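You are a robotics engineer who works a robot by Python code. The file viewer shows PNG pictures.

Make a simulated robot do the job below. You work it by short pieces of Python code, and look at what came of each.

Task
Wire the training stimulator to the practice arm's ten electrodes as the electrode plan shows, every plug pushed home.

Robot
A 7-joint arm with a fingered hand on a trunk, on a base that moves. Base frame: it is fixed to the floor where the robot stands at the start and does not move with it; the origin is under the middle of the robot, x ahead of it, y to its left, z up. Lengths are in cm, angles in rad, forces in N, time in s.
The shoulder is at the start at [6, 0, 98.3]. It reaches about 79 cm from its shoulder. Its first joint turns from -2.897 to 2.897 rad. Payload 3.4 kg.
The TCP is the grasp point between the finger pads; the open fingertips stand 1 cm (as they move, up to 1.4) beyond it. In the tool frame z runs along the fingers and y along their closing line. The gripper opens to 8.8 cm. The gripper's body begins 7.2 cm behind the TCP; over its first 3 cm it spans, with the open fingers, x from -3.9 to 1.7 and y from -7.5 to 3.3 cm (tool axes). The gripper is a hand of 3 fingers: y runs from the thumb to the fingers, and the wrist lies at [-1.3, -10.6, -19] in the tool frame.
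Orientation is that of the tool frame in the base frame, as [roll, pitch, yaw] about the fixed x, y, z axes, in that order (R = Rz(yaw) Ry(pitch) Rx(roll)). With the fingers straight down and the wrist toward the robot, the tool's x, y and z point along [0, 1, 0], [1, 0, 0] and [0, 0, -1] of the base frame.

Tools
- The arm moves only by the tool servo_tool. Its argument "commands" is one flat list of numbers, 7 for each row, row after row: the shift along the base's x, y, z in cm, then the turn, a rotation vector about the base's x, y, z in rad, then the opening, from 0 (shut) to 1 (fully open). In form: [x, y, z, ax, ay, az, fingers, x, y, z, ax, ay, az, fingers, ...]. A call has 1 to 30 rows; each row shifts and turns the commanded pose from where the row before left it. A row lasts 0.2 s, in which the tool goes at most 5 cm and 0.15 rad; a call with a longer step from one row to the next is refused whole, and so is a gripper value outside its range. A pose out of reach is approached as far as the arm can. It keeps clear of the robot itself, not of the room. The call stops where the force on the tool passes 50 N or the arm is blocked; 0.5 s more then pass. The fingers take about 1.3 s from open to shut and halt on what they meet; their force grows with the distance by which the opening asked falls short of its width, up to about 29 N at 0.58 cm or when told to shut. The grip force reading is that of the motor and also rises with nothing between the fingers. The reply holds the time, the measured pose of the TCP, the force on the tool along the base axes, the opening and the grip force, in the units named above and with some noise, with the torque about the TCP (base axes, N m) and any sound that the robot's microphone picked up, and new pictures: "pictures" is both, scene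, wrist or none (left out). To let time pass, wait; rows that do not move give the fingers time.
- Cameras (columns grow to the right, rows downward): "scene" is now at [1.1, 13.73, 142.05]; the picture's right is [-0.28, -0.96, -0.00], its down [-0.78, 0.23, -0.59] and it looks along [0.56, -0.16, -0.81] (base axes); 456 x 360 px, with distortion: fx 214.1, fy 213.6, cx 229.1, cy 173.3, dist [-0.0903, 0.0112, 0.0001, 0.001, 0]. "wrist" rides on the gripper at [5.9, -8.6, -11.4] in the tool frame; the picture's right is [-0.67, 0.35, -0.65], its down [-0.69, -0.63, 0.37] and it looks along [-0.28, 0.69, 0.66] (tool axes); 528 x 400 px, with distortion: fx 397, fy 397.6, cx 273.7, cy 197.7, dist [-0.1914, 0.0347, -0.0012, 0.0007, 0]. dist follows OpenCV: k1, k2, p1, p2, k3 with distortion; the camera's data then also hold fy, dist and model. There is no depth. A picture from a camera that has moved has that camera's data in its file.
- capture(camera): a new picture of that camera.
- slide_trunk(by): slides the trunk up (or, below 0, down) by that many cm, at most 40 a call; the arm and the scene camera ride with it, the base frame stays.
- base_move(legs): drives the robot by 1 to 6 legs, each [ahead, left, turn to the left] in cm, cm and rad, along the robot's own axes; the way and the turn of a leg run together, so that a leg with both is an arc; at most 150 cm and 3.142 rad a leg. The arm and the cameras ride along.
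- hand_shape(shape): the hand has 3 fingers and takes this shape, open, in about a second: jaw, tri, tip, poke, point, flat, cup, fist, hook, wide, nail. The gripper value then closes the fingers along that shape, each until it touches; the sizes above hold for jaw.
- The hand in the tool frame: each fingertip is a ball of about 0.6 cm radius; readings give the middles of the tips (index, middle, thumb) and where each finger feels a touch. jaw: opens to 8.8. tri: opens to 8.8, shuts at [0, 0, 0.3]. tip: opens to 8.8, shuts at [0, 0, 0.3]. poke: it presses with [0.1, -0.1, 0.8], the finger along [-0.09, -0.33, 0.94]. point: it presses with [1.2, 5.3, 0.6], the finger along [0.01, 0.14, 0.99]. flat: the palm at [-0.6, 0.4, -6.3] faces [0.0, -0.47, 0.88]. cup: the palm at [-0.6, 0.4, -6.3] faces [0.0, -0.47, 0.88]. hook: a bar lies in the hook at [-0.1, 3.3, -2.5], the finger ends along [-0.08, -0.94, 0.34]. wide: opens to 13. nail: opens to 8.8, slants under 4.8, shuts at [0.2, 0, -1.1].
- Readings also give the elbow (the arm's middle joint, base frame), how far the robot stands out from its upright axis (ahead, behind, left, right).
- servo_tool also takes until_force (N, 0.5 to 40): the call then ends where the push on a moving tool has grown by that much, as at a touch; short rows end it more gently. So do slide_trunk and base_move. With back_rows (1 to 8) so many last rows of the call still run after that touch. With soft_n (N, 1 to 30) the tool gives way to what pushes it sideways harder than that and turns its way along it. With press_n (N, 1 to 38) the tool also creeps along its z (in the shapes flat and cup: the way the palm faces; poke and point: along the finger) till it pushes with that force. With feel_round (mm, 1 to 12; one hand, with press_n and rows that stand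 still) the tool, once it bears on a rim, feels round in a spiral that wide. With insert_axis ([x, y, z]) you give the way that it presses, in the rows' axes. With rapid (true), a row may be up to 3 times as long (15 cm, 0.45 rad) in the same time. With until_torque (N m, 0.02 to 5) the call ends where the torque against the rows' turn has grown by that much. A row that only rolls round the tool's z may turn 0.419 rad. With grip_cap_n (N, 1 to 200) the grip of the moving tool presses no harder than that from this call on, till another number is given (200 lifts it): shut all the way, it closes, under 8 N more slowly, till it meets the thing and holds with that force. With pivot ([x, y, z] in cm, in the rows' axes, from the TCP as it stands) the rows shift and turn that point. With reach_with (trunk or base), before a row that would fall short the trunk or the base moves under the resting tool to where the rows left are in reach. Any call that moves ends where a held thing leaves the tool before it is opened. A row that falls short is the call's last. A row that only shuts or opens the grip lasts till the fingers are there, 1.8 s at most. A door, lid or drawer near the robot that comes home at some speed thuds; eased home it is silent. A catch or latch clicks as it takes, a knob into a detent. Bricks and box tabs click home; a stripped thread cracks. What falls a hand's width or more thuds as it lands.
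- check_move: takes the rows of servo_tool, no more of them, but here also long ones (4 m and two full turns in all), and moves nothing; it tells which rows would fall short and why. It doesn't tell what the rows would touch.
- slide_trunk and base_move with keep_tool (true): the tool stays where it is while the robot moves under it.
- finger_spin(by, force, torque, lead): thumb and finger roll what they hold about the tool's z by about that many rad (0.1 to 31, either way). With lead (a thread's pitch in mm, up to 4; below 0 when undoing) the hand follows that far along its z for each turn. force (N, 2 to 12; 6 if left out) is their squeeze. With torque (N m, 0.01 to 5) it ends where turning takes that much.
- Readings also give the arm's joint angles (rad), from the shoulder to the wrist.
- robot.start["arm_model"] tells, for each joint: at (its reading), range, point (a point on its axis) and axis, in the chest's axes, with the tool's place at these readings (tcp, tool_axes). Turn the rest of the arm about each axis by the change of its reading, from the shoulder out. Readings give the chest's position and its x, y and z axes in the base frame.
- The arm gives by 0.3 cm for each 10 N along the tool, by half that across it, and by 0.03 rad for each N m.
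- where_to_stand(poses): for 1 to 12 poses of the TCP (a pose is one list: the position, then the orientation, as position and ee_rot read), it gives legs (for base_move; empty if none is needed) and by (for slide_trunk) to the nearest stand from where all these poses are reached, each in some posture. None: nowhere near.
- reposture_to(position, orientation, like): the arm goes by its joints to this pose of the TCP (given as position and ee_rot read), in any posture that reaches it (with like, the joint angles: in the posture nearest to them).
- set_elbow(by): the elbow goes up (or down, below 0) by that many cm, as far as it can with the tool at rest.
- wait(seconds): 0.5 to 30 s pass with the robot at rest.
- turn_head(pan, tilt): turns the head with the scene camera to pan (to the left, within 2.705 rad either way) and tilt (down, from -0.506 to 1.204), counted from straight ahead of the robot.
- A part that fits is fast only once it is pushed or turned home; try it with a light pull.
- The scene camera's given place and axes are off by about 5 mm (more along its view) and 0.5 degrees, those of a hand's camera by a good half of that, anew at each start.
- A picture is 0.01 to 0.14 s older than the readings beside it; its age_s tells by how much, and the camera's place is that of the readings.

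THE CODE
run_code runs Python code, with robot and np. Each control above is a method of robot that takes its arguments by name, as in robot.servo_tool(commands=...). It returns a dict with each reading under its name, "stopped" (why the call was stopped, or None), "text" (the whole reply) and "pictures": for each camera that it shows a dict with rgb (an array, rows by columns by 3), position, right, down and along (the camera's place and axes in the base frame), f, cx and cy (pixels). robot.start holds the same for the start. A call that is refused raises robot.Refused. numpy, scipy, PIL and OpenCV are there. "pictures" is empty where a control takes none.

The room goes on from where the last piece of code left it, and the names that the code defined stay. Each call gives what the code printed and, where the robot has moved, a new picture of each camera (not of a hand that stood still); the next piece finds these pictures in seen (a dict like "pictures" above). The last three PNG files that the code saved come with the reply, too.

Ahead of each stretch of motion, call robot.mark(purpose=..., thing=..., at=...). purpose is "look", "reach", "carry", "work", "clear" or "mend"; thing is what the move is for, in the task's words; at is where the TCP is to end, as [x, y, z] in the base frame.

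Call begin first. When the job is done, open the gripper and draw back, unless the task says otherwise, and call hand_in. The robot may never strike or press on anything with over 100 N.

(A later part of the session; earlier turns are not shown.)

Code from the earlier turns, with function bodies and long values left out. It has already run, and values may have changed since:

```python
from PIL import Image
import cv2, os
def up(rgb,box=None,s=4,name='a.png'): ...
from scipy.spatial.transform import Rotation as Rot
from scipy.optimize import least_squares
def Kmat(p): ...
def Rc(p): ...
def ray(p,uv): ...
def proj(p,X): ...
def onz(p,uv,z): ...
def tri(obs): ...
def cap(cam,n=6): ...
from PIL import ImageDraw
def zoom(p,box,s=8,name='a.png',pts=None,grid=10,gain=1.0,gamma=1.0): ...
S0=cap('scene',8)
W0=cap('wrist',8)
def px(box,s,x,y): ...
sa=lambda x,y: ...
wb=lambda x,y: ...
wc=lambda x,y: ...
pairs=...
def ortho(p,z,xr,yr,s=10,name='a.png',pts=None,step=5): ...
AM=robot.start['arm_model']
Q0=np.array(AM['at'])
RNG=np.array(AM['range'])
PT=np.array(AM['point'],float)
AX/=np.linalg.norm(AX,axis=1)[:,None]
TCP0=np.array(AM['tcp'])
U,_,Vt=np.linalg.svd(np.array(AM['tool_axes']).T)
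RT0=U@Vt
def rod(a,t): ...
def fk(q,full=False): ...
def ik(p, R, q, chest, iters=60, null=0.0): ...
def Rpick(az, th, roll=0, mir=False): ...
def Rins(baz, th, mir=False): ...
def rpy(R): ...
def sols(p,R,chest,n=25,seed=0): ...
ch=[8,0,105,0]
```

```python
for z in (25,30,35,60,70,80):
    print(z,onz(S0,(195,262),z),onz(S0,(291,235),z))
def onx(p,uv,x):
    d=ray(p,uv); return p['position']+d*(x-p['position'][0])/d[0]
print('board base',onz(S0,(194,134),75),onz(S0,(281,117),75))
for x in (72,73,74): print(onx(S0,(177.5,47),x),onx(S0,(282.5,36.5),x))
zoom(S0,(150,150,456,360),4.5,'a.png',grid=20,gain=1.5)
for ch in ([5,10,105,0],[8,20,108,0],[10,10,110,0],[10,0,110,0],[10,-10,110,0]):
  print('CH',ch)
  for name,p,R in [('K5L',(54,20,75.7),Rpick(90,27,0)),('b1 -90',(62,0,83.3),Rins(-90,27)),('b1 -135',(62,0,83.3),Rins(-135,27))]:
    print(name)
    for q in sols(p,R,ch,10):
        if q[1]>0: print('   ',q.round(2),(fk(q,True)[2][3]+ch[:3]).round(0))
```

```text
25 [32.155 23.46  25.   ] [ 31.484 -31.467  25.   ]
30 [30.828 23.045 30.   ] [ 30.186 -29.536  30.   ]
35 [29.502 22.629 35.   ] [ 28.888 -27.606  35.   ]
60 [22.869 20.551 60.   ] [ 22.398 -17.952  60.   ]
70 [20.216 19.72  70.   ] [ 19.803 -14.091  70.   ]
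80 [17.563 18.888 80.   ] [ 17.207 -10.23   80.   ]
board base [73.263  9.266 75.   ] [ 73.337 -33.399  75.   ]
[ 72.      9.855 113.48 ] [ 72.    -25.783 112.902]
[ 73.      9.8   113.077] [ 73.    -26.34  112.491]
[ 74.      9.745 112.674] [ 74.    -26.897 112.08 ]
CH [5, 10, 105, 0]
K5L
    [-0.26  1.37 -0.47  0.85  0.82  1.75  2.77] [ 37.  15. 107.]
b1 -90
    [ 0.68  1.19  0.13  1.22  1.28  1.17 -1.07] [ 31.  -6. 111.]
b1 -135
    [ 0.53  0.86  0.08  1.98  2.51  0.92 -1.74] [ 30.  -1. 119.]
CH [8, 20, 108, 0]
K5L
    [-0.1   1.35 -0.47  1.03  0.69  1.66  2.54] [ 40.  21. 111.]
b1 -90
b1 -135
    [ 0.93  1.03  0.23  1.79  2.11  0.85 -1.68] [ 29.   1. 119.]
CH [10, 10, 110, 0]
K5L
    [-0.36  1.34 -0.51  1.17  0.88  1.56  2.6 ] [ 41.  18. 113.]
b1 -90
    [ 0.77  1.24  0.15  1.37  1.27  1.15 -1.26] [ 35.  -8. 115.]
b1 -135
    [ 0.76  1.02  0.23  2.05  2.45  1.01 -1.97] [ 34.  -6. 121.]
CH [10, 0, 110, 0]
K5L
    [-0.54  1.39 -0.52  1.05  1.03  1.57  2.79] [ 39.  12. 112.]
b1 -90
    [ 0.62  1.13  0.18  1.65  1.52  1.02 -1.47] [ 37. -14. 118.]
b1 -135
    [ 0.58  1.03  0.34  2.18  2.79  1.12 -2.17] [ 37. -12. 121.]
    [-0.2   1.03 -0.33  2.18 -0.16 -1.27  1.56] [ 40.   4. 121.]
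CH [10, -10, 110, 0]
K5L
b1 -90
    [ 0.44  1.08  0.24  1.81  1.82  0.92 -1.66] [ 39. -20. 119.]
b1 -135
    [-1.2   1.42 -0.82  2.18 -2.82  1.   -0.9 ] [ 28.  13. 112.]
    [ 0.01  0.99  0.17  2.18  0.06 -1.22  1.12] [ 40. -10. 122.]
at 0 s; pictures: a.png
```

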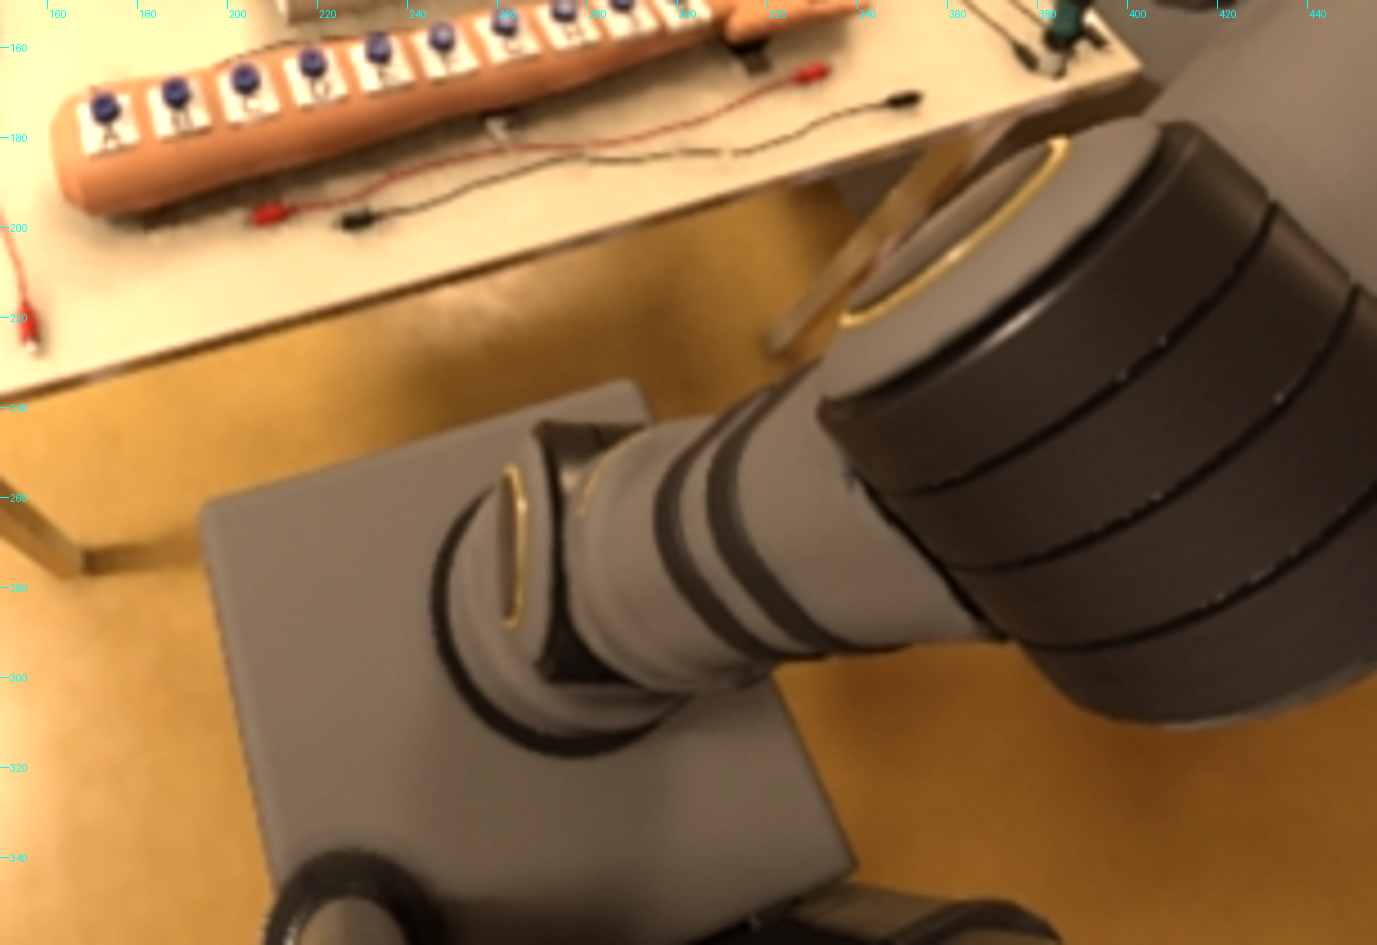

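```python
for ch in ([8,10,98.3,0],[8,5,98.3,0],[8,5,103,0]):
  print('CH',ch)
  for name,p,R in [('K5L',(54,20,76.2),Rpick(90,27,0)),('K5Lpre',(54,17,84),Rpick(90,27,0)),('b1 -90',(62,0,83.7),Rins(-90,27)),('K5R',(54.5,-28.4,76),Rpick(-90,5)),('A',(46.5,20,86),Rins(180,5)),('R4n',(34.5,30.5,76.2),Rpick(180,27)),('B',(46.5,14.8,86),Rins(180,27)),('R4f',(75,27,76.2),Rpick(20,27)),('r1',(67,0,83.7),Rins(-90,27))]:
    for q in sols(p,R,ch,8):
        if q[1]>0: print(name,'   ',q.round(2),(fk(q,True)[2][3]+ch[:3]).round(0))
print(robot.where_to_stand(poses=[[54,20,76.2,*rpy(Rpick(90,27))],[62,0,83.7,*rpy(Rins(-90,27))],[54.5,-28.4,76,*rpy(Rpick(-90,5))],[46.5,20,86,*rpy(Rins(180,5))]]))
```

```text
CH [8, 10, 98.3, 0]
K5L     [ 0.59  1.48  1.3   1.22 -0.69  1.7  -2.74] [ 37.  -2. 100.]
K5L     [ 0.61  1.53  1.37  1.22  2.38 -1.74  0.44] [37. -2. 99.]
K5Lpre     [ 0.67  1.34  1.38  1.23 -0.59  1.84 -2.71] [ 36.  -3. 104.]
K5Lpre     [ 0.68  1.41  1.46  1.24  2.47 -1.87  0.48] [ 36.  -4. 102.]
b1 -90     [ 0.71  0.91  0.1   1.48  1.29  1.21 -1.06] [ 32.  -5. 112.]
K5R     [ 0.64  0.92 -0.4   1.39  1.27  0.74 -1.78] [ 32.  -5. 112.]
K5R     [ 1.57  1.26  1.12  1.39  2.23 -0.58  2.61] [ 17. -15. 105.]
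A     [-1.8   0.87 -0.72  2.41 -1.14  1.01 -1.85] [ 11.  32. 113.]
R4n     [-1.53  0.97 -0.88  1.75  0.41  1.52  1.84] [ 18.  33. 111.]
r1     [ 0.64  1.05  0.1   1.21  1.27  1.2  -0.91] [ 34.  -4. 108.]
CH [8, 5, 98.3, 0]
K5L     [ 0.47  1.48  1.29  1.18 -0.65  1.65 -2.68] [ 39.  -4. 100.]
K5Lpre     [ 0.56  1.34  1.37  1.22 -0.56  1.78 -2.64] [ 37.  -6. 104.]
K5Lpre     [ 0.58  1.44  1.51  1.22  2.45 -1.83  0.57] [ 38.  -6. 101.]
b1 -90     [ 0.6   0.83  0.07  1.64  1.41  1.15 -1.14] [ 32.  -7. 113.]
K5R     [ 0.55  0.79 -0.37  1.61  1.35  0.64 -1.87] [ 31.  -7. 114.]
K5R     [ 1.52  1.05  0.96  1.61  2.38 -0.38  2.69] [ 18. -18. 110.]
K5R     [ 0.96  0.76  0.17  1.61  0.88  0.42 -1.65] [ 26. -11. 115.]
A     [-1.46  0.74 -0.36  2.24 -1.24  1.33 -1.88] [ 18.  25. 115.]
R4n     [-1.47  1.01 -0.78  1.54  0.41  1.62  1.96] [ 19.  28. 110.]
B     [-0.82  0.34  0.12  2.47 -1.4   1.28 -2.21] [ 22.  14. 122.]
B     [-1.4   0.38 -0.46  2.47 -1.28  1.1  -2.26] [ 18.  17. 121.]
r1     [ 0.55  0.96  0.09  1.38  1.38  1.12 -1.  ] [ 34.  -7. 110.]
CH [8, 5, 103, 0]
K5Lpre     [ 0.56  1.42  1.33  1.23 -0.63  1.72 -2.68] [ 38.  -6. 106.]
K5Lpre     [ 0.57  1.5   1.44  1.23  2.4  -1.76  0.52] [ 38.  -6. 104.]
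b1 -90     [ 0.63  0.97  0.12  1.58  1.41  1.11 -1.22] [ 33.  -9. 115.]
K5R     [ 0.6   0.91 -0.31  1.58  1.47  0.6  -2.01] [ 32.  -9. 116.]
K5R     [ 1.46  1.13  0.86  1.58  2.38 -0.29  2.66] [ 19. -19. 112.]
K5R     [ 1.01  0.89  0.22  1.58  0.95  0.34 -1.8 ] [ 27. -14. 117.]
A     [-1.74  1.05 -0.59  2.16 -1.    1.07 -1.91] [ 12.  29. 114.]
R4n     [-1.44  1.13 -0.74  1.5   0.47  1.55  1.96] [ 20.  29. 112.]
B     [-1.02  0.55 -0.08  2.42 -1.41  1.18 -2.06] [ 23.  19. 123.]
r1     [ 0.57  1.09  0.12  1.32  1.37  1.1  -1.07] [ 35.  -8. 112.]
{'stopped': None, 'text': 'legs: [[15.0, 0.0, 0.0]]\nby: 10.0', 'legs': [[15.0, 0.0, 0.0]], 'by': 10.0, 'pictures': {}}
at 0 s; pictures: scene, wrist
```

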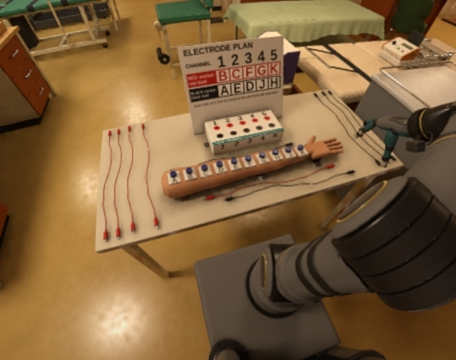

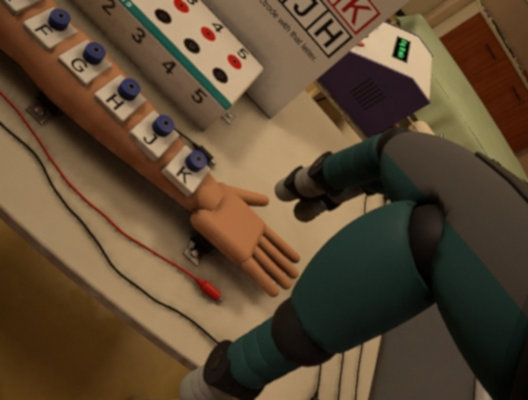

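```python
print([onz(S0,(277,287),z) for z in (78,83)])
LOG=[]; ST={}
def upd(r,tag=''):
    ST['r']=r; ST['p']=np.array(r['position'],float); ST['R']=Rot.from_euler('xyz',r['ee_rot']).as_matrix(); ST['q']=np.array(r['joint angles'])
    c=r['chest position']; ST['ch']=np.array([c[0],c[1],c[2],np.arctan2(r['chest axes'][0][1],r['chest axes'][0][0])])
    LOG.append((tag,{k:v for k,v in r.items() if k!='pictures'})); return r
def show(r):
    print('t',r['t'],'stop',r['stopped'],'p',r['position'],'rot',r['ee_rot'],'F',r['wrist_force'],'T',r['torque'],'w',r['grip_width'],'gf',r['grasp_force'],'q',r['joint angles'])
    known={'stopped','text','pictures','t','position','ee_rot','wrist_force','torque','grip_width','grasp_force','shape','fingertips','joint angles','elbow','trunk travel left (down, up)','robot x, y, heading','stands out','chest position','chest axes','head pan, tilt'}
    ex={k:v for k,v in r.items() if k not in known}
    if ex: print('   ',ex)
upd(robot.start)
robot.mark(purpose='reach',thing='black lead between the practice arm and the stimulator, left plug',at=[54,20,76.2])
r=upd(robot.base_move(legs=[[8,8,0]])); print(r['text'])
S1=cap('scene',6); W1=cap('wrist',6)
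ortho(S1,75.8,(20,95),(-80,55),11,'a.png')
```

```text
[array([ 5.265, -1.04 , 78.   ]), array([ 4.94 ,  0.113, 83.   ])]
t: 1.5
position: [33.11, -21.41, 104.33]
ee_rot: [3.141, 0.0, 1.57]
wrist_force: [0.5, -1.4, 0.3]
torque: [-0.02, -0.01, 0.0]
grip_width: 8.76
grasp_force: 0.0
shape: jaw
fingertips: [[0.53, 4.87, 0.17], [-0.91, 5.05, 0.29], [0.08, -4.95, 0.1]]
joint angles: [0.328, -0.183, -0.873, 1.827, 0.49, 1.225, -1.332]
elbow: [11.35, 6.23, 124.43]
trunk travel left (down, up): [-45.6, 13.4]
robot x, y, heading: [8.32, 7.7, 0.0]
stands out: [31.3, 27.6, 27.9, 34.9]
chest position: [8.24, 7.98, 98.27]
chest axes: [[1.0, 0.0, 0.0007], [0.0, 1.0, -0.0003], [-0.0007, 0.0003, 1.0]]
head pan, tilt: [-0.283, 0.944]
at 1 s; pictures: scene, wrist, a.png
```

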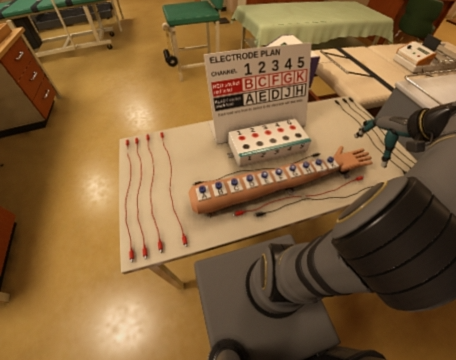

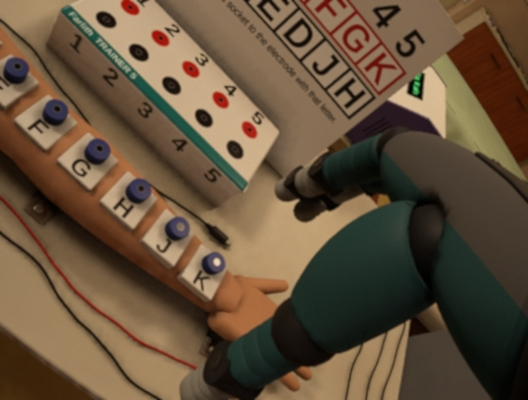

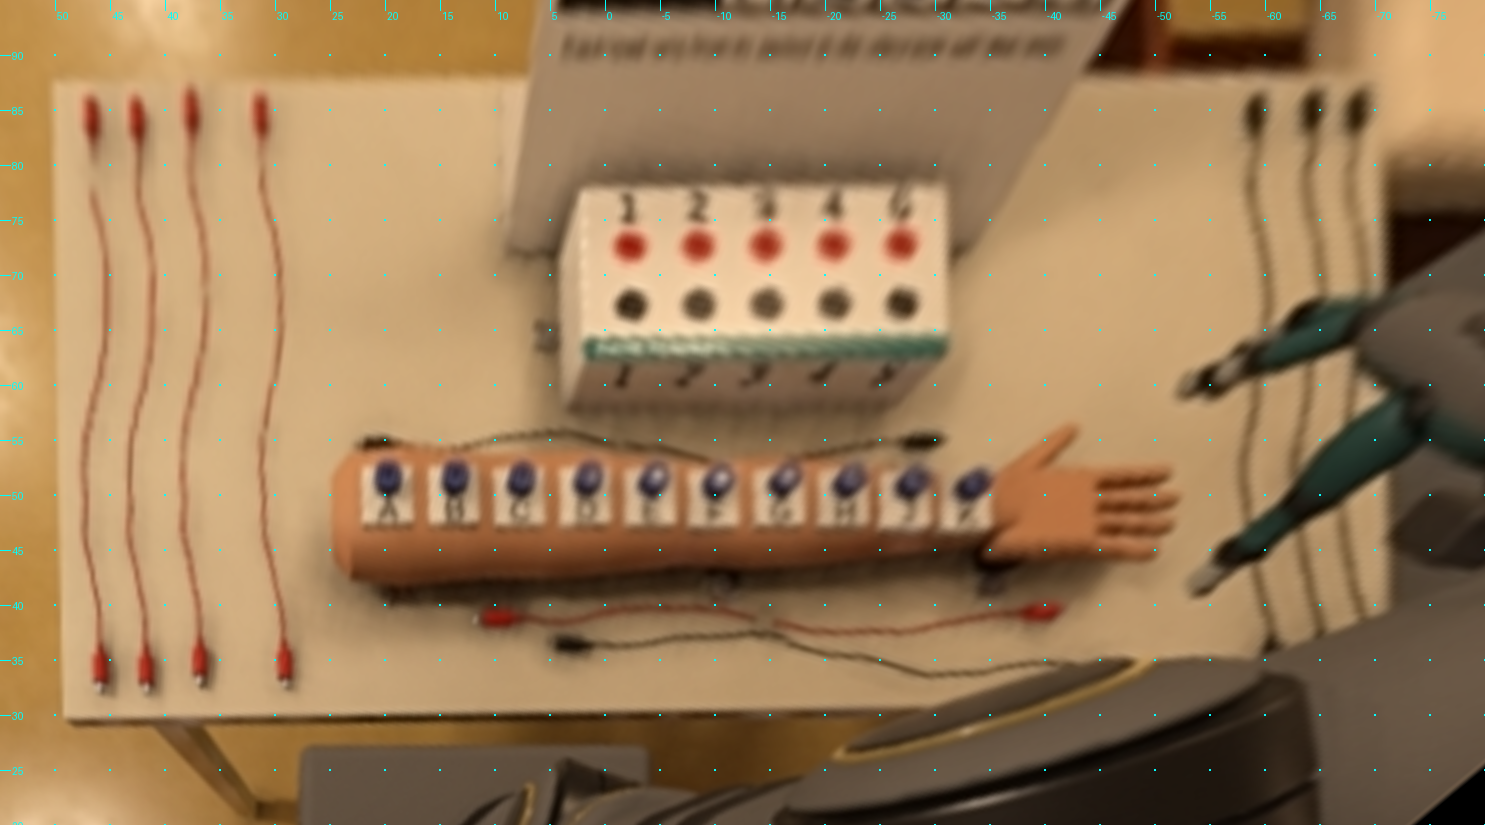

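```python
from scipy.spatial.transform import Slerp, RotationSpline
from scipy.interpolate import CubicSpline, PchipInterpolator
ST['g']=1.0
def gw(w): return float(np.clip(w/8.8,0,1))
def plan(wps,v=4.0,w=0.13,p0=None,R0=None,g0=None,ease=True):
    """wps: list of (p,R,g). Smooth path through waypoints; returns rows (n,7) and poses."""
    p0=ST['p'] if p0 is None else np.array(p0,float); R0=ST['R'] if R0 is None else R0; g0=ST['g'] if g0 is None else g0
    P=[p0];Rs=[R0];G=[g0]
    for p,R,g in wps:
        P.append(P[-1] if p is None else np.array(p,float)); Rs.append(Rs[-1] if R is None else R); G.append(G[-1] if g is None else g)
    P=np.array(P); rot=Rot.from_matrix(np.array(Rs))
    d=[max(np.linalg.norm(P[i+1]-P[i])/v,(rot[i+1]*rot[i].inv()).magnitude()/w,1e-3) for i in range(len(P)-1)]
    s=np.r_[0,np.cumsum(d)]
    fp=PchipInterpolator(s,P) if len(P)>2 else (lambda t:P[0]+np.outer(t,(P[1]-P[0]))/s[1])
    fr=Slerp(s,rot)
    ts=np.linspace(0,s[-1],400); pp=fp(ts); rr=fr(ts)
    ds=np.maximum(np.linalg.norm(np.diff(pp,axis=0),axis=1)/v,(rr[1:]*rr[:-1].inv()).magnitude()/w)+1e-9
    c=np.r_[0,np.cumsum(ds)]; L=c[-1]
    if ease and L>2.5:
        n=int(np.ceil(L+0.9)); wt=np.ones(n); wt[0]=.6; wt[-1]=.5
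    else:
        n=max(1,int(np.ceil(L-1e-6))); wt=np.ones(n)
    u=np.r_[0,np.cumsum(wt)]/wt.sum()*L
    t=np.clip(np.interp(u,c,ts),0,s[-1]); pp=fp(t); rr=fr(t); gg=np.interp(t,s,G)
    rows=np.c_[np.diff(pp,axis=0),(rr[1:]*rr[:-1].inv()).as_rotvec(),gg[1:]]
    return rows,pp,rr
def flat(rows): return [float(round(x,5)) for x in np.ravel(rows)]
def chk(wps,**k):
    rows,pp,rr=plan(wps,**k)
    while len(rows)>30:
        idx=np.unique(np.linspace(0,len(pp)-1,30).round().astype(int)); p2=pp[idx]; r2=rr[idx]
        rows=np.c_[np.diff(p2,axis=0),(r2[1:]*r2[:-1].inv()).as_rotvec(),np.ones(len(idx)-1)*ST['g']]
    r=robot.check_move(commands=flat(rows)); print(len(rows),r['text']); return r
def go(wps,v=4.0,w=0.13,pictures='none',quiet=False,ease=True,tag='',**kw):
    rows,pp,rr=plan(wps,v,w,ease=ease)
    nch=int(np.ceil(len(rows)/30))
    for part in np.array_split(rows,nch):
        r=upd(robot.servo_tool(commands=flat(part),pictures=pictures,**kw),tag); ST['g']=part[-1,6]
        if r['stopped']: break
    ep=ST['p']-pp[-1]; er=(Rot.from_matrix(ST['R'])*rr[-1].inv()).as_rotvec()
    if not quiet: show(r); print('   rows',len(rows),'err',ep,er)
    return r
Rmid=Rpick(0,10)
c=chk([((46,-2,101),Rmid,None),((55,17,88),Rpick(90,27),gw(4)),((54.7,20.5,76.3),Rpick(90,27),None)]); print(c.keys())
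c=chk([((46,-2,101),Rpick(180,10),None),((55,17,88),Rpick(90,27),gw(4)),((54.7,20.5,76.3),Rpick(90,27),None)])
```

```text
29 every row is in reach
fingertips at the last pose, as now bent (base frame): [[49.9, 20.1, 76.0], [49.8, 21.4, 76.5], [59.8, 20.5, 76.3]]
dict_keys(['stopped', 'text', 'every row is in reach', 'fingertips at the last pose, as now bent (base frame)', 'pictures'])
29 would fall short: row 21, 22 (row 21: joint 6 at its end (1 is at the shoulder); short by 2.1 cm and 0.14 rad; another posture of the arm reaches the last pose; with reach_with the robot looks for a place from which the rows are in reach)
fingertips at the last pose, as now bent (base frame): [[49.9, 20.1, 76.0], [49.8, 21.4, 76.5], [59.8, 20.5, 76.3]]
at 1 s; pictures: scene, wrist
```

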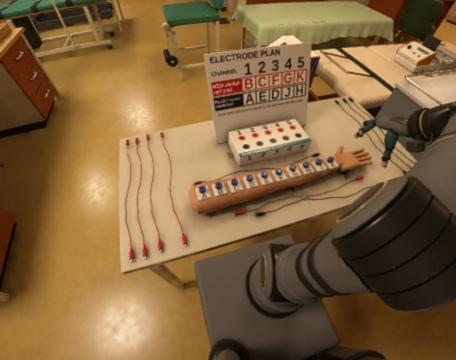

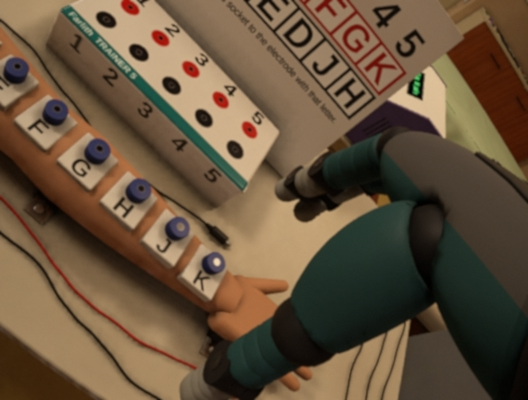

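```python
VW=[]
def capw(tag='',n=4):
    p=cap('wrist',n); p['tcp']=ST['p'].copy(); p['R']=ST['R'].copy(); p['tag']=tag; p['tips']=np.array(ST['r']['fingertips']); VW.append(p); return p
for W_,r_ in ((W0,robot.start),(W1,ST['r'])):
    W_['tcp']=np.array(r_['position']); W_['R']=Rot.from_euler('xyz',r_['ee_rot']).as_matrix(); W_['tag']='start'; W_['tips']=np.array(r_['fingertips']); VW.append(W_)
r=go([((46,-2,101),Rmid,gw(5))]); print(r['text'])
W2=capw('mid')
zoom(W2,(0,0,528,400),2.5,'a.png',grid=50)
for W_ in VW: print(W_['R'].T@(W_['position']-W_['tcp']),(W_['R'].T@Rc(W_)).T.ravel())
```

```text
t 4.8 stop None p [45.91, -1.88, 101.2] rot [3.14, 0.177, -3.14] F [0.4, -0.5, -1.2] T [-0.05, 0.0, 0.02] w 4.92 gf 0.1 q [-0.04, 0.084, -0.677, 1.744, 0.656, 1.63, -2.335]
    {"joints allow a turn about the tool's z of": [1.92, -0.873]}
   rows 14 err [-0.09  0.12  0.2 ] [ 0.002 -0.002  0.002]
t: 4.8
position: [45.91, -1.88, 101.2]
ee_rot: [3.14, 0.177, -3.14]
wrist_force: [0.4, -0.5, -1.2]
torque: [-0.05, 0.0, 0.02]
grip_width: 4.92
grasp_force: 0.1
shape: jaw
fingertips: [[0.59, 3.03, 0.28], [-0.87, 3.15, 0.27], [-0.03, -3.17, 0.3]]
joint angles: [-0.04, 0.084, -0.677, 1.744, 0.656, 1.63, -2.335]
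elbow: [19.04, 5.86, 124.17]
joints allow a turn about the tool's z of: [1.92, -0.873]
trunk travel left (down, up): [-45.6, 13.4]
robot x, y, heading: [8.31, 7.7, 0.0]
stands out: [41.7, 27.6, 27.9, 27.9]
chest position: [8.25, 7.97, 98.27]
chest axes: [[1.0, 0.0, 0.0004], [0.0, 1.0, -0.0003], [-0.0004, 0.0003, 1.0]]
head pan, tilt: [-0.283, 0.944]
[  5.833  -8.658 -11.475] [-0.671  0.349 -0.655 -0.685 -0.628  0.368 -0.283  0.696  0.66 ]
[  5.893  -8.558 -11.505] [-0.668  0.35  -0.656 -0.688 -0.626  0.367 -0.283  0.697  0.659]
[  5.739  -8.62  -11.341] [-0.67   0.349 -0.655 -0.685 -0.63   0.365 -0.285  0.694  0.662]
at 5 s; pictures: scene, wrist, a.png
```

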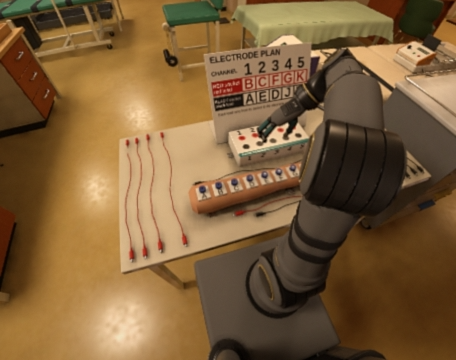

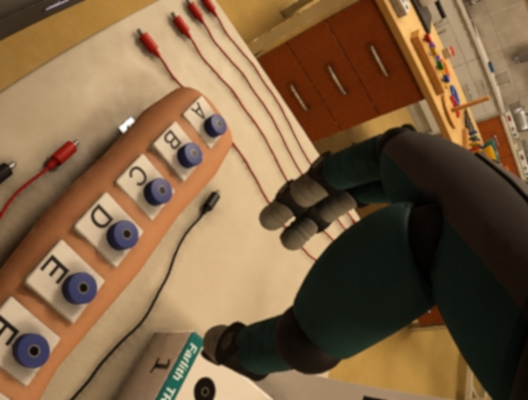

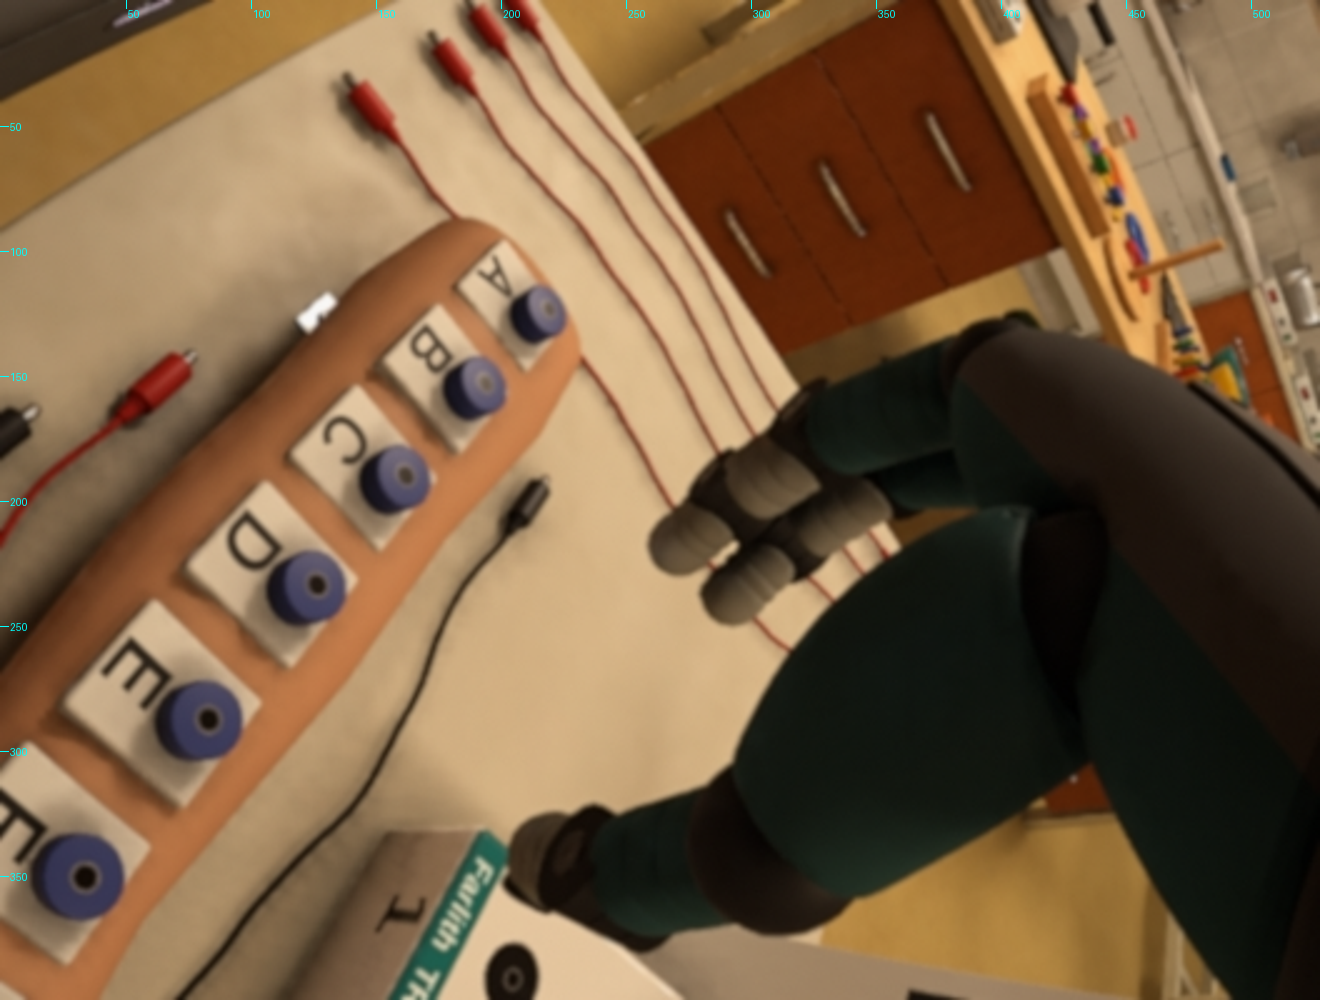

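```python
def warp(p,O,eu,ev,ur,vr,s=30,name='a.png',step=1,gain=1.0,gamma=1.0):
    us=np.arange(ur[0],ur[1],1/s); vs=np.arange(vr[0],vr[1],1/s); Uu,Vv=np.meshgrid(us,vs)
    P=np.array(O)+Uu.reshape(-1,1)*np.array(eu)+Vv.reshape(-1,1)*np.array(ev)
    uv=projf(p,P)
    img=cv2.remap(p['rgb'],uv[:,0].reshape(Uu.shape).astype(np.float32),uv[:,1].reshape(Uu.shape).astype(np.float32),cv2.INTER_CUBIC)
    img=(np.clip(img/255.*gain,0,1)**gamma*255).astype(np.uint8)
    im=Image.fromarray(img); d=ImageDraw.Draw(im)
    for a in np.arange(np.ceil(ur[0]/step)*step,ur[1],step):
        d.text(((a-ur[0])*s+2,2),'%g'%a,fill=(0,255,255))
        for b in np.arange(np.ceil(vr[0]/step)*step,vr[1],step):
            x,y=(a-ur[0])*s,(b-vr[0])*s; d.rectangle([x-1,y-1,x,y],fill=(0,255,255))
    for b in np.arange(np.ceil(vr[0]/step)*step,vr[1],step): d.text((2,(b-vr[0])*s-5),'%g'%b,fill=(0,255,255))
    if name: im.save(name)
    return im
def projf(p,P):
    Xc=(np.atleast_2d(P)-p['position'])@Rc(p); x=Xc[:,0]/Xc[:,2]; y=Xc[:,1]/Xc[:,2]; r2=x*x+y*y; k=p['dist']
    f=1+k[0]*r2+k[1]*r2*r2
    xd=x*f+2*k[2]*x*y+k[3]*(r2+2*x*x); yd=y*f+k[2]*(r2+2*y*y)+2*k[3]*x*y
    uv=np.c_[p['f']*xd+p['cx'],p['fy']*yd+p['cy']]; uv[Xc[:,2]<=0]=-50; return uv
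def cat(ims,name,horiz=True):
    if horiz:
        o=Image.new('RGB',(sum(i.width for i in ims)+4*(len(ims)-1),max(i.height for i in ims))); x=0
        for i in ims: o.paste(i,(x,0)); x+=i.width+4
    else:
        o=Image.new('RGB',(max(i.width for i in ims),sum(i.height for i in ims)+4*(len(ims)-1))); x=0
        for i in ims: o.paste(i,(0,x)); x+=i.height+4
    if name: o.save(name)
    return o
ims=[warp(W_,W_['tcp']+W_['R'][:,0]*.55,W_['R'][:,1],W_['R'][:,2],(-8,8),(-10,3),42,None,gain=1.6,gamma=.7) for W_ in (W1,W2)]
cat(ims,'a.png')
S2=cap('scene',6)
zoom(S2,(245,40,375,160),8,'b.png',gain=1.6,gamma=.7)
ortho(W2,75.7,(36,64),(0,32),30,'c.png',step=2)
```

```text
at 5 s; pictures: a.png, b.png, c.png
```

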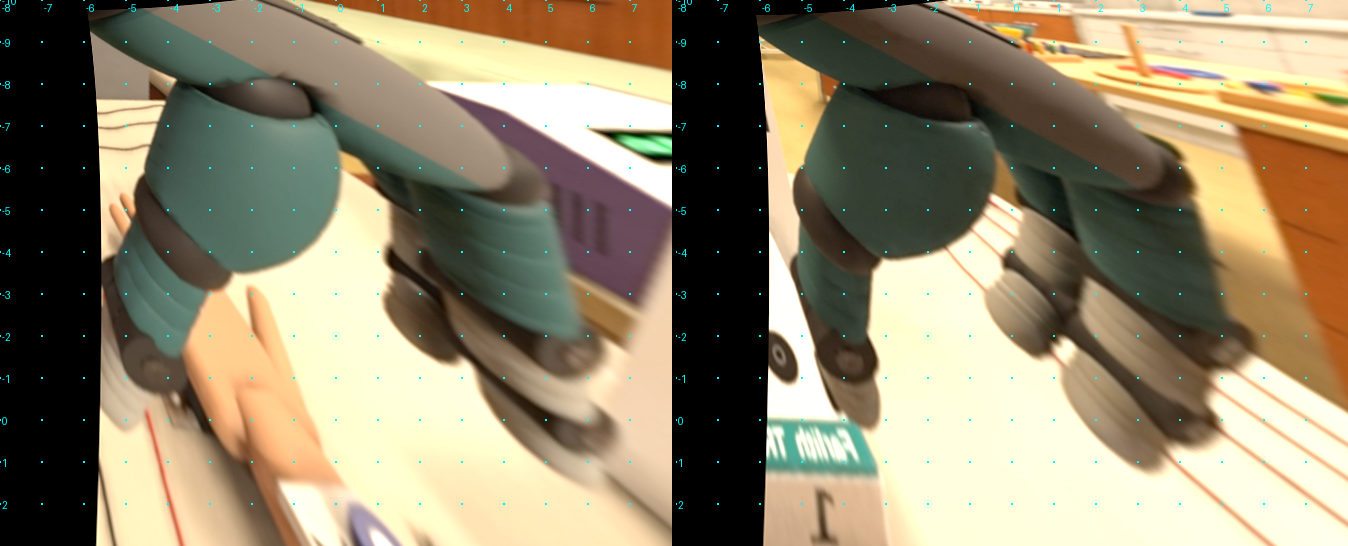

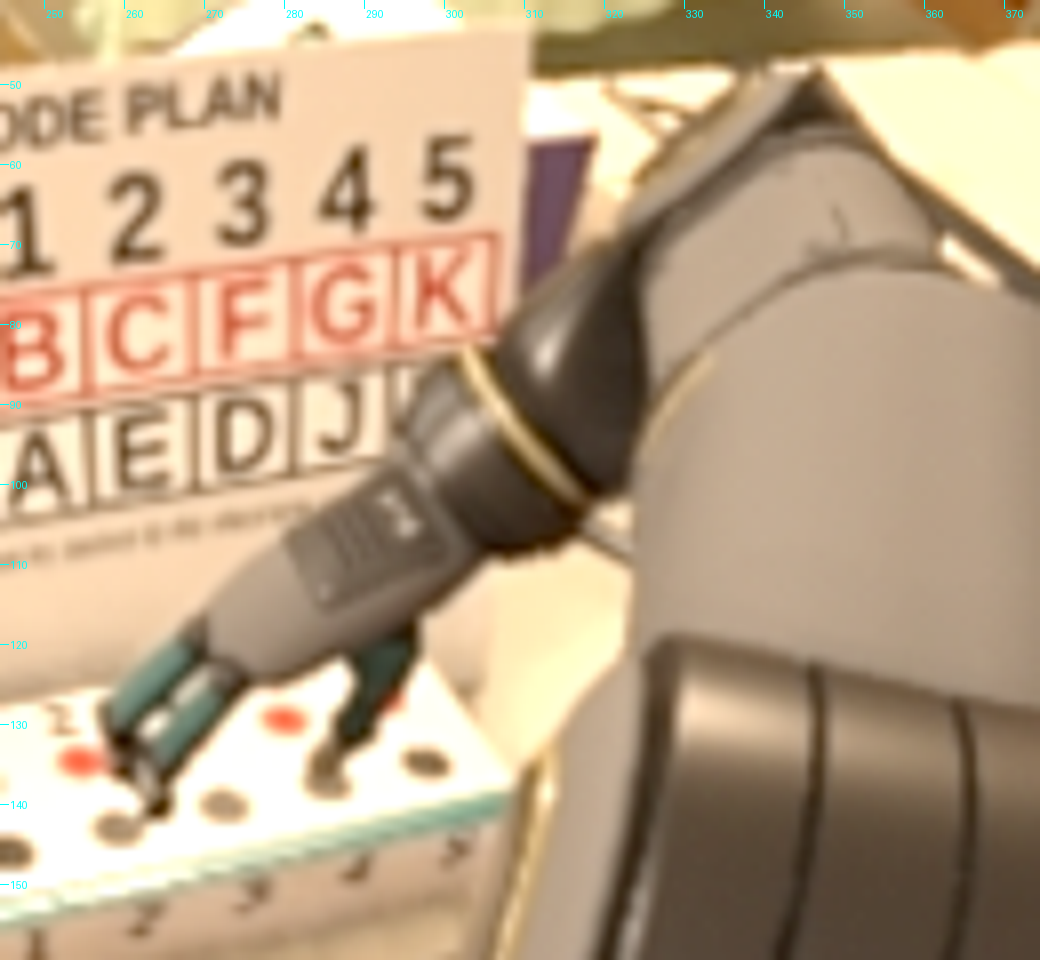

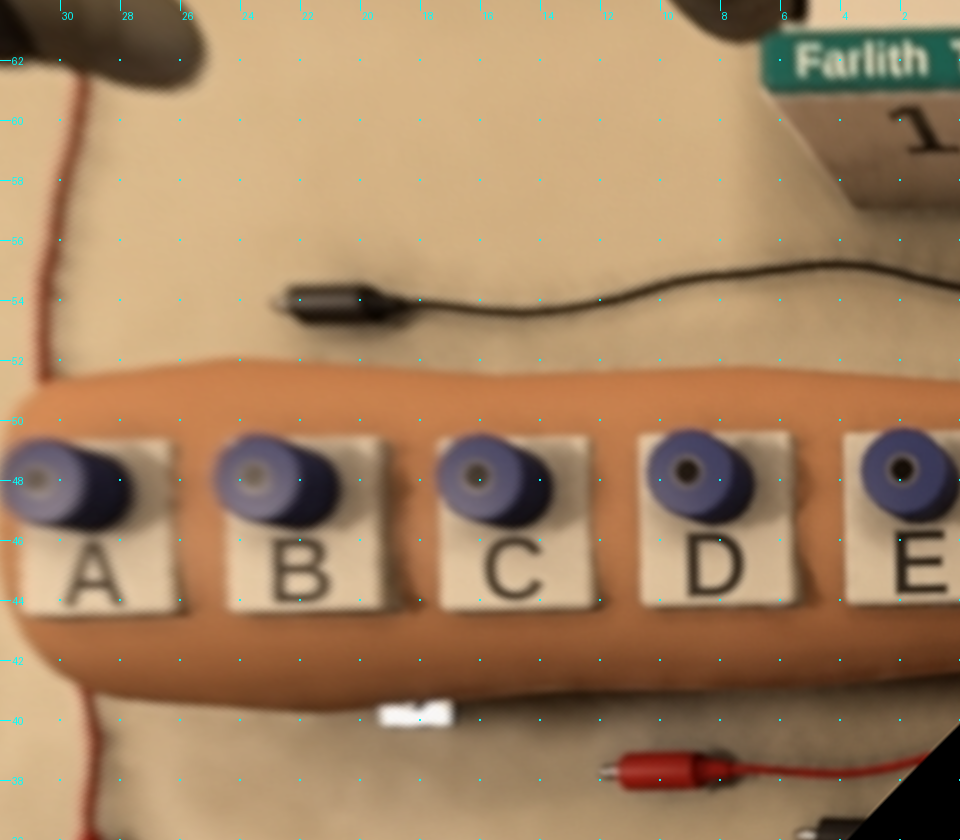

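```python
from scipy.ndimage import map_coordinates
from scipy.optimize import minimize
def samp(p,P,img=None):
    uv=projf(p,P); img=p['rgb'].astype(float) if img is None else img
    return np.stack([map_coordinates(img[...,c],[uv[:,1],uv[:,0]],order=1,mode='nearest') for c in range(3)],1)
def sym_center(p,X,rmax,search=0.9):
    rs=np.linspace(rmax*.15,rmax,8); an=np.linspace(0,2*np.pi,24,endpoint=False)
    off=np.stack([np.outer(rs,np.cos(an)).ravel(),np.outer(rs,np.sin(an)).ravel(),np.zeros(8*24)],1)
    img=cv2.GaussianBlur(p['rgb'].astype(np.float32),(0,0),.5)
    def cost(c):
        v=samp(p,np.r_[c,X[2]]+off,img).reshape(8,24,3)
        return v.var(1).sum()/8/(v.reshape(-1,3).var(0).sum()+20)
    g=np.arange(-search,search+.01,.15); best=min(((cost(X[:2]+[a,b]),a,b) for a in g for b in g))
    r=minimize(cost,X[:2]+best[1:],method='Nelder-Mead',options={'initial_simplex':X[:2]+best[1:]+np.array([[0,0],[.08,0],[0,.08]]),'xatol':2e-3,'fatol':1e-5})
    return projf(p,np.r_[r.x,X[2]])[0],r.fun,r.x
SK={}
for i,n in enumerate('ABCDEFGHJK'): SK[n]=np.array([46.15+.025*i,20.0-5.25*i,[84.2]*8+[83.85,83.4]][0:2]+[([84.2]*8+[83.85,83.4])[i]])
for i in range(5):
    SK['r%d'%(i+1)]=np.array([66.5+.08*i,0.2-5.58*i,81.85]); SK['b%d'%(i+1)]=np.array([61.6+.08*i,0.12-5.58*i,81.85])
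OBS=[]  # (view, name, uv)
def detect(p,names=None,thr=.35,search=.9,show_=True,name='a.png'):
    out={};ims=[]
    for n in (names or SK):
        uv=projf(p,SK[n])[0]; H,Wd=p['rgb'].shape[:2]
        d=SK[n]-p['position']
        if not(8<uv[0]<Wd-8 and 8<uv[1]<H-8) or (d@p['along'])/np.linalg.norm(d)<.6: continue
        uv2,c,xy=sym_center(p,SK[n],1.7 if len(n)==2 else .8,search)
        im=warp(p,np.r_[xy,SK[n][2]],[0,-1,0],[-1,0,0],(-2,2),(-2,2),25,None,step=10); ImageDraw.Draw(im).text((2,88),'%s %.2f'%(n,c),fill=(0,255,0) if c<thr else (255,255,0)); ims.append(im)
        if c<thr: out[n]=uv2
    return out,(cat(ims,None) if ims else Image.new('RGB',(10,10)))
rowsI=[]
for W_ in VW:
    W_['obs'],im=detect(W_); rowsI.append(im)
cat(rowsI,'a.png',False)
```

```text
at 5 s; pictures: a.png
```

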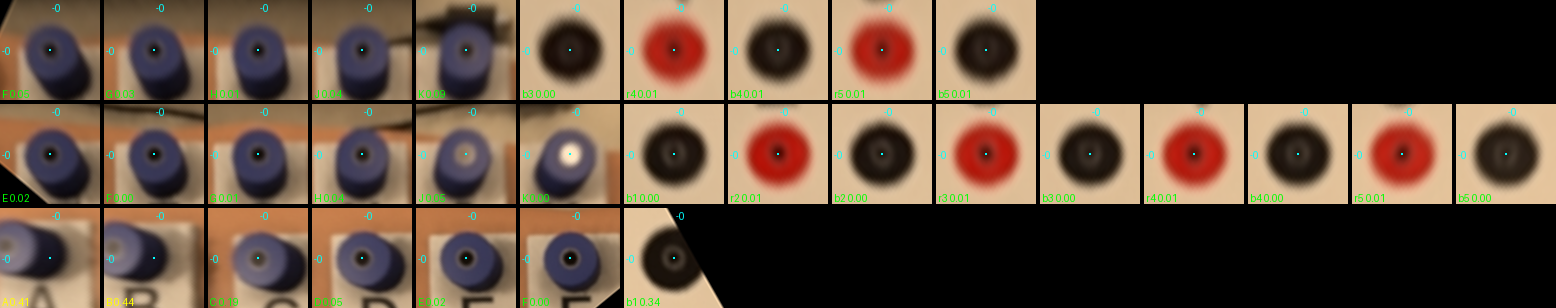

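```python
W2['obs'].pop('b1',None)
SK['A'][2]=84.9; SK['B'][2]=84.8; SK['C'][2]=84.6
o,im=detect(W2,['A','B','C'],search=1.2); W2['obs'].update(o); rowsI=[im]
# scene observations: stimulator discs; electrodes via blob centroid are less exact, so only the discs + plugs
VS=[S0,S1]
for S_ in VS:
    S_['obs'],im=detect(S_,[n for n in SK if len(n)==2],search=1.2); rowsI.append(im)
    o,im=detect(S_,[n for n in SK if len(n)==1],search=1.0,thr=.0); rowsI.append(im)
cat(rowsI,'a.png',False)
CAL={'w':np.zeros(6),'s':np.zeros(6)}
def corr(p,c=None,extra=None):
    if p.get('cal'): p=p['raw']
    c=CAL['w' if p['rgb'].shape[1]==528 else 's'] if c is None else c
    if extra is not None: c=c+extra
    R=Rc(p); R2=R@Rot.from_rotvec(c[3:]).as_matrix()
    q=dict(p); q['position']=p['position']+R@c[:3]; q['right'],q['down'],q['along']=R2.T; q['cal']=True; q['raw']=p; return q
EL='ABCDEFGHJK'
def unpack(x):
    S={}
    bx,by,bz,ang,dy,dx=x[:6]; ux=np.array([np.cos(ang),np.sin(ang),0]); uy=np.array([-np.sin(ang),np.cos(ang),0])
    for i in range(5):
        S['b%d'%(i+1)]=np.array([bx,by,bz])-uy*dy*i; S['r%d'%(i+1)]=S['b%d'%(i+1)]+ux*dx
    ex,ey,ea,ed=x[6:10]
    for i,n in enumerate(EL): S[n]=np.array([ex+np.sin(ea)*ed*i,ey-np.cos(ea)*ed*i,x[10+i]])
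    return S
XB=np.r_[61.6,.12,81.85,0.01,5.58,5,46.15,20,0.005,5.25,[SK[n][2] for n in EL]]
def ba(verbose=True,sp=.04,sr=.0012):
    global XB
    views=[v for v in VW+VS if v.get('obs')]
    def res(x):
        S=unpack(x[:20]); cw,cs=x[20:26],x[26:32]; out=[cw[:3]/.3,cw[3:]/.005,cs[:3]/.6,cs[3:]/.009,(x[10:20]-XB[10:20])/2]
        for k,v in enumerate(views):
            e=x[32+6*k:38+6*k]; w=v['rgb'].shape[1]==528; q=corr(v,cw if w else cs,e); ns=list(v['obs'])
            out+= [e[:3]/sp,e[3:]/sr,((projf(q,np.array([S[n] for n in ns]))-np.array([v['obs'][n] for n in ns]))/(.35 if w else .2)).ravel()]
        return np.concatenate(out)
    x0=np.r_[XB,CAL['w'],CAL['s'],np.zeros(6*len(views))]
    r=least_squares(res,x0,loss='soft_l1',x_scale='jac'); x=r.x
    XB=x[:20].copy(); CAL['w']=x[20:26].copy(); CAL['s']=x[26:32].copy(); SK.update(unpack(XB))
    sd=np.sqrt(np.diag(np.linalg.pinv(r.jac.T@r.jac)))
    if verbose:
        print('cost',r.cost,len(r.fun)); print('XB',XB); print('sd',sd[:20]); print('w',CAL['w'],sd[20:26]); print('s',CAL['s'],sd[26:32])
        for k,v in enumerate(views[-8:]):
            q=corr(v); ns=list(v['obs']); e=projf(q,np.array([SK[n] for n in ns]))-np.array([v['obs'][n] for n in ns]); print(v.get('tag'),len(ns),e.mean(0),e.std(0))
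ba()
```

```text
cost 49.823166594415426 152
XB [61.145 -0.002 82.122  0.018  5.534  4.829 45.395 19.712  0.015  5.216 84.9   87.662 85.014 85.029 84.817 84.49  84.634 84.488 84.2   83.773]
sd [0.294 0.182 0.397 0.005 0.043 0.053 0.173 0.201 0.005 0.034 2.    0.323 0.328 0.329 0.335 0.34  0.338 0.34  0.343 0.347]
w [-0.053 -0.073 -0.03   0.001  0.003  0.002] [0.216 0.155 0.21  0.004 0.004 0.003]
s [ 0.055  0.25   0.584 -0.002  0.003 -0.007] [0.441 0.446 0.463 0.005 0.005 0.005]
start 10 [0.05  0.048] [0.125 0.048]
start 15 [ 0.088 -0.11 ] [0.158 0.163]
mid 5 [-0.067 -3.016] [0.119 6.231]
None 10 [ 0.116 -0.017] [0.027 0.054]
None 10 [-0.109  0.022] [0.043 0.045]
at 5 s; pictures: a.png
```

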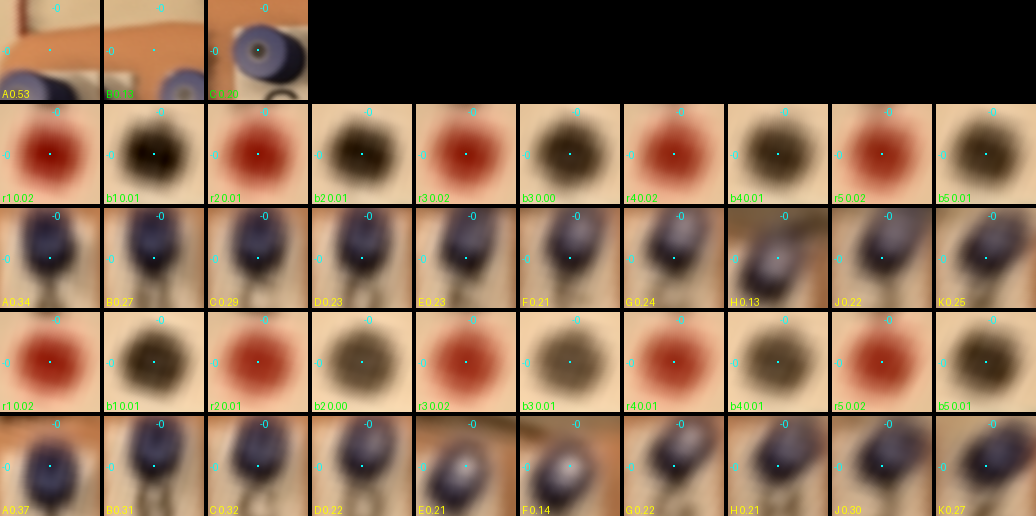

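```python
W2['obs']['A']=px((0,0),2.5,549,309); W2['obs']['B']=px((0,0),2.5,486,383); XB[11]=85
ba()
W2c=corr(W2)
# plug ends picked in the earlier ortho (z=75.7, uncorrected camera)
def opt(p,z,x,y): return projf(p,[x,y,z])[0]
print('K5L',tri([(W2c,opt(W2,75.7,53.88,21.2)),(corr(S1),opt(S1,75.8,54.8,20.9))]))
print('R5L',tri([(W2c,opt(W2,75.7,38.3,10.05)),(corr(S1),opt(S1,75.8,38.8,9.8))]))
print('R5R',tri([(corr(W0),wc(550,640)),(corr(S0),sa(1220,597))]))
cat([zoom(W2,(190,180,235,225),12,None,gain=1.5,gamma=.8),zoom(W2,(35,130,90,180),11,None,gain=1.3),zoom(W1,(195,215,240,260),12,None,gain=1.5,gamma=.8)],'a.png')
```

```text
cost 4.792228651539068 154
XB [61.149  0.015 82.179  0.017  5.534  4.826 45.287 19.677  0.018  5.21  85.534 85.469 85.145 85.166 84.951 84.601 84.727 84.556 84.248 83.803]
sd [0.29  0.18  0.384 0.005 0.042 0.052 0.164 0.196 0.004 0.033 0.323 0.318 0.318 0.317 0.324 0.328 0.326 0.328 0.33  0.334]
w [ 0.012 -0.109 -0.057  0.001  0.002  0.002] [0.21  0.153 0.205 0.004 0.004 0.003]
s [ 0.03   0.223  0.549 -0.001  0.003 -0.007] [0.439 0.441 0.457 0.005 0.005 0.005]
start 10 [0.018 0.038] [0.126 0.04 ]
start 15 [ 0.051 -0.095] [0.143 0.139]
mid 6 [-0.039 -0.03 ] [0.052 0.127]
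None 10 [ 0.112 -0.014] [0.029 0.054]
None 10 [-0.105  0.018] [0.044 0.044]
K5L (array([53.516, 20.624, 76.712]), [array([0.6, 0.2]), array([0.1, 0.2])])
R5L (array([38.181,  9.73 , 76.591]), [array([-0.4, -0.1]), array([-0.1, -0.1])])
R5R (array([ 39.318, -39.249,  76.052]), [array([ 0.1, -0.1]), array([0., 0.])])
at 5 s; pictures: a.png
```

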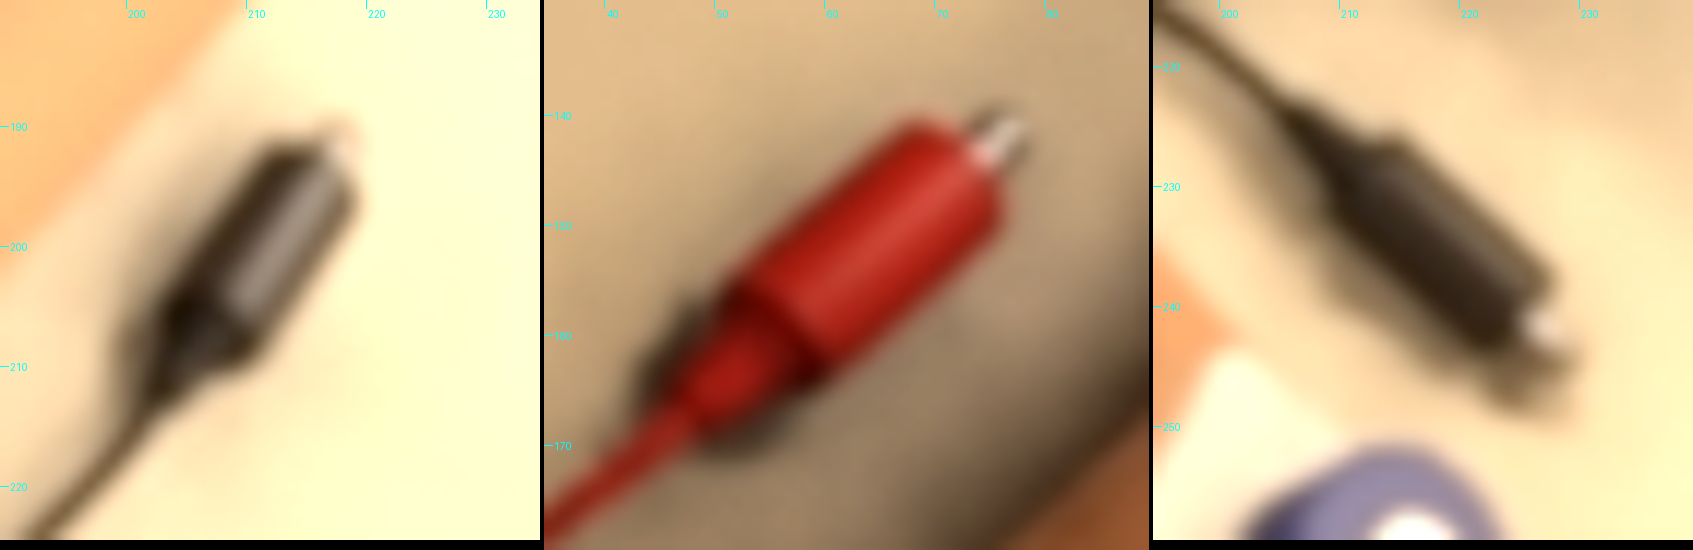

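```python
Rg=Rpick(90,27)
wp=[((57,18.5,83.5),Rg,1.0)]
c=chk(wp+[((57,20.3,76.7),Rg,1.0)])
if 'every row' in c['text']:
    robot.mark(purpose='reach',thing='black lead between the practice arm and the stimulator, left plug',at=[57,20.3,76.7])
    r=go(wp); print(r['elbow'])
    W3=capw('K5Lpre'); W3['obs'],im=detect(corr(W3),search=.6,thr=.2)
    cat([zoom(W3,(0,0,528,400),2.5,None,grid=50,gain=1.3),im],'a.png',False)
```

```text
15 every row is in reach
fingertips at the last pose, as now bent (base frame): [[54.2, 19.8, 76.1], [54.1, 21.1, 76.8], [60.3, 20.3, 76.4]]
t 8.1 stop None p [57.24, 18.44, 83.52] rot [3.138, 0.469, -1.574] F [-0.4, -0.4, -0.6] T [0.0, -0.04, -0.02] w 8.71 gf 0.1 q [0.279, 1.094, 0.702, 0.981, -0.07, 1.791, -3.007]
    {"joints allow a turn about the tool's z of": [6.283, -0.349]}
   rows 14 err [ 0.24 -0.06  0.02] [-0.002  0.003 -0.002]
[38.59, 3.25, 108.08]
at 8 s; pictures: scene, wrist, a.png
```

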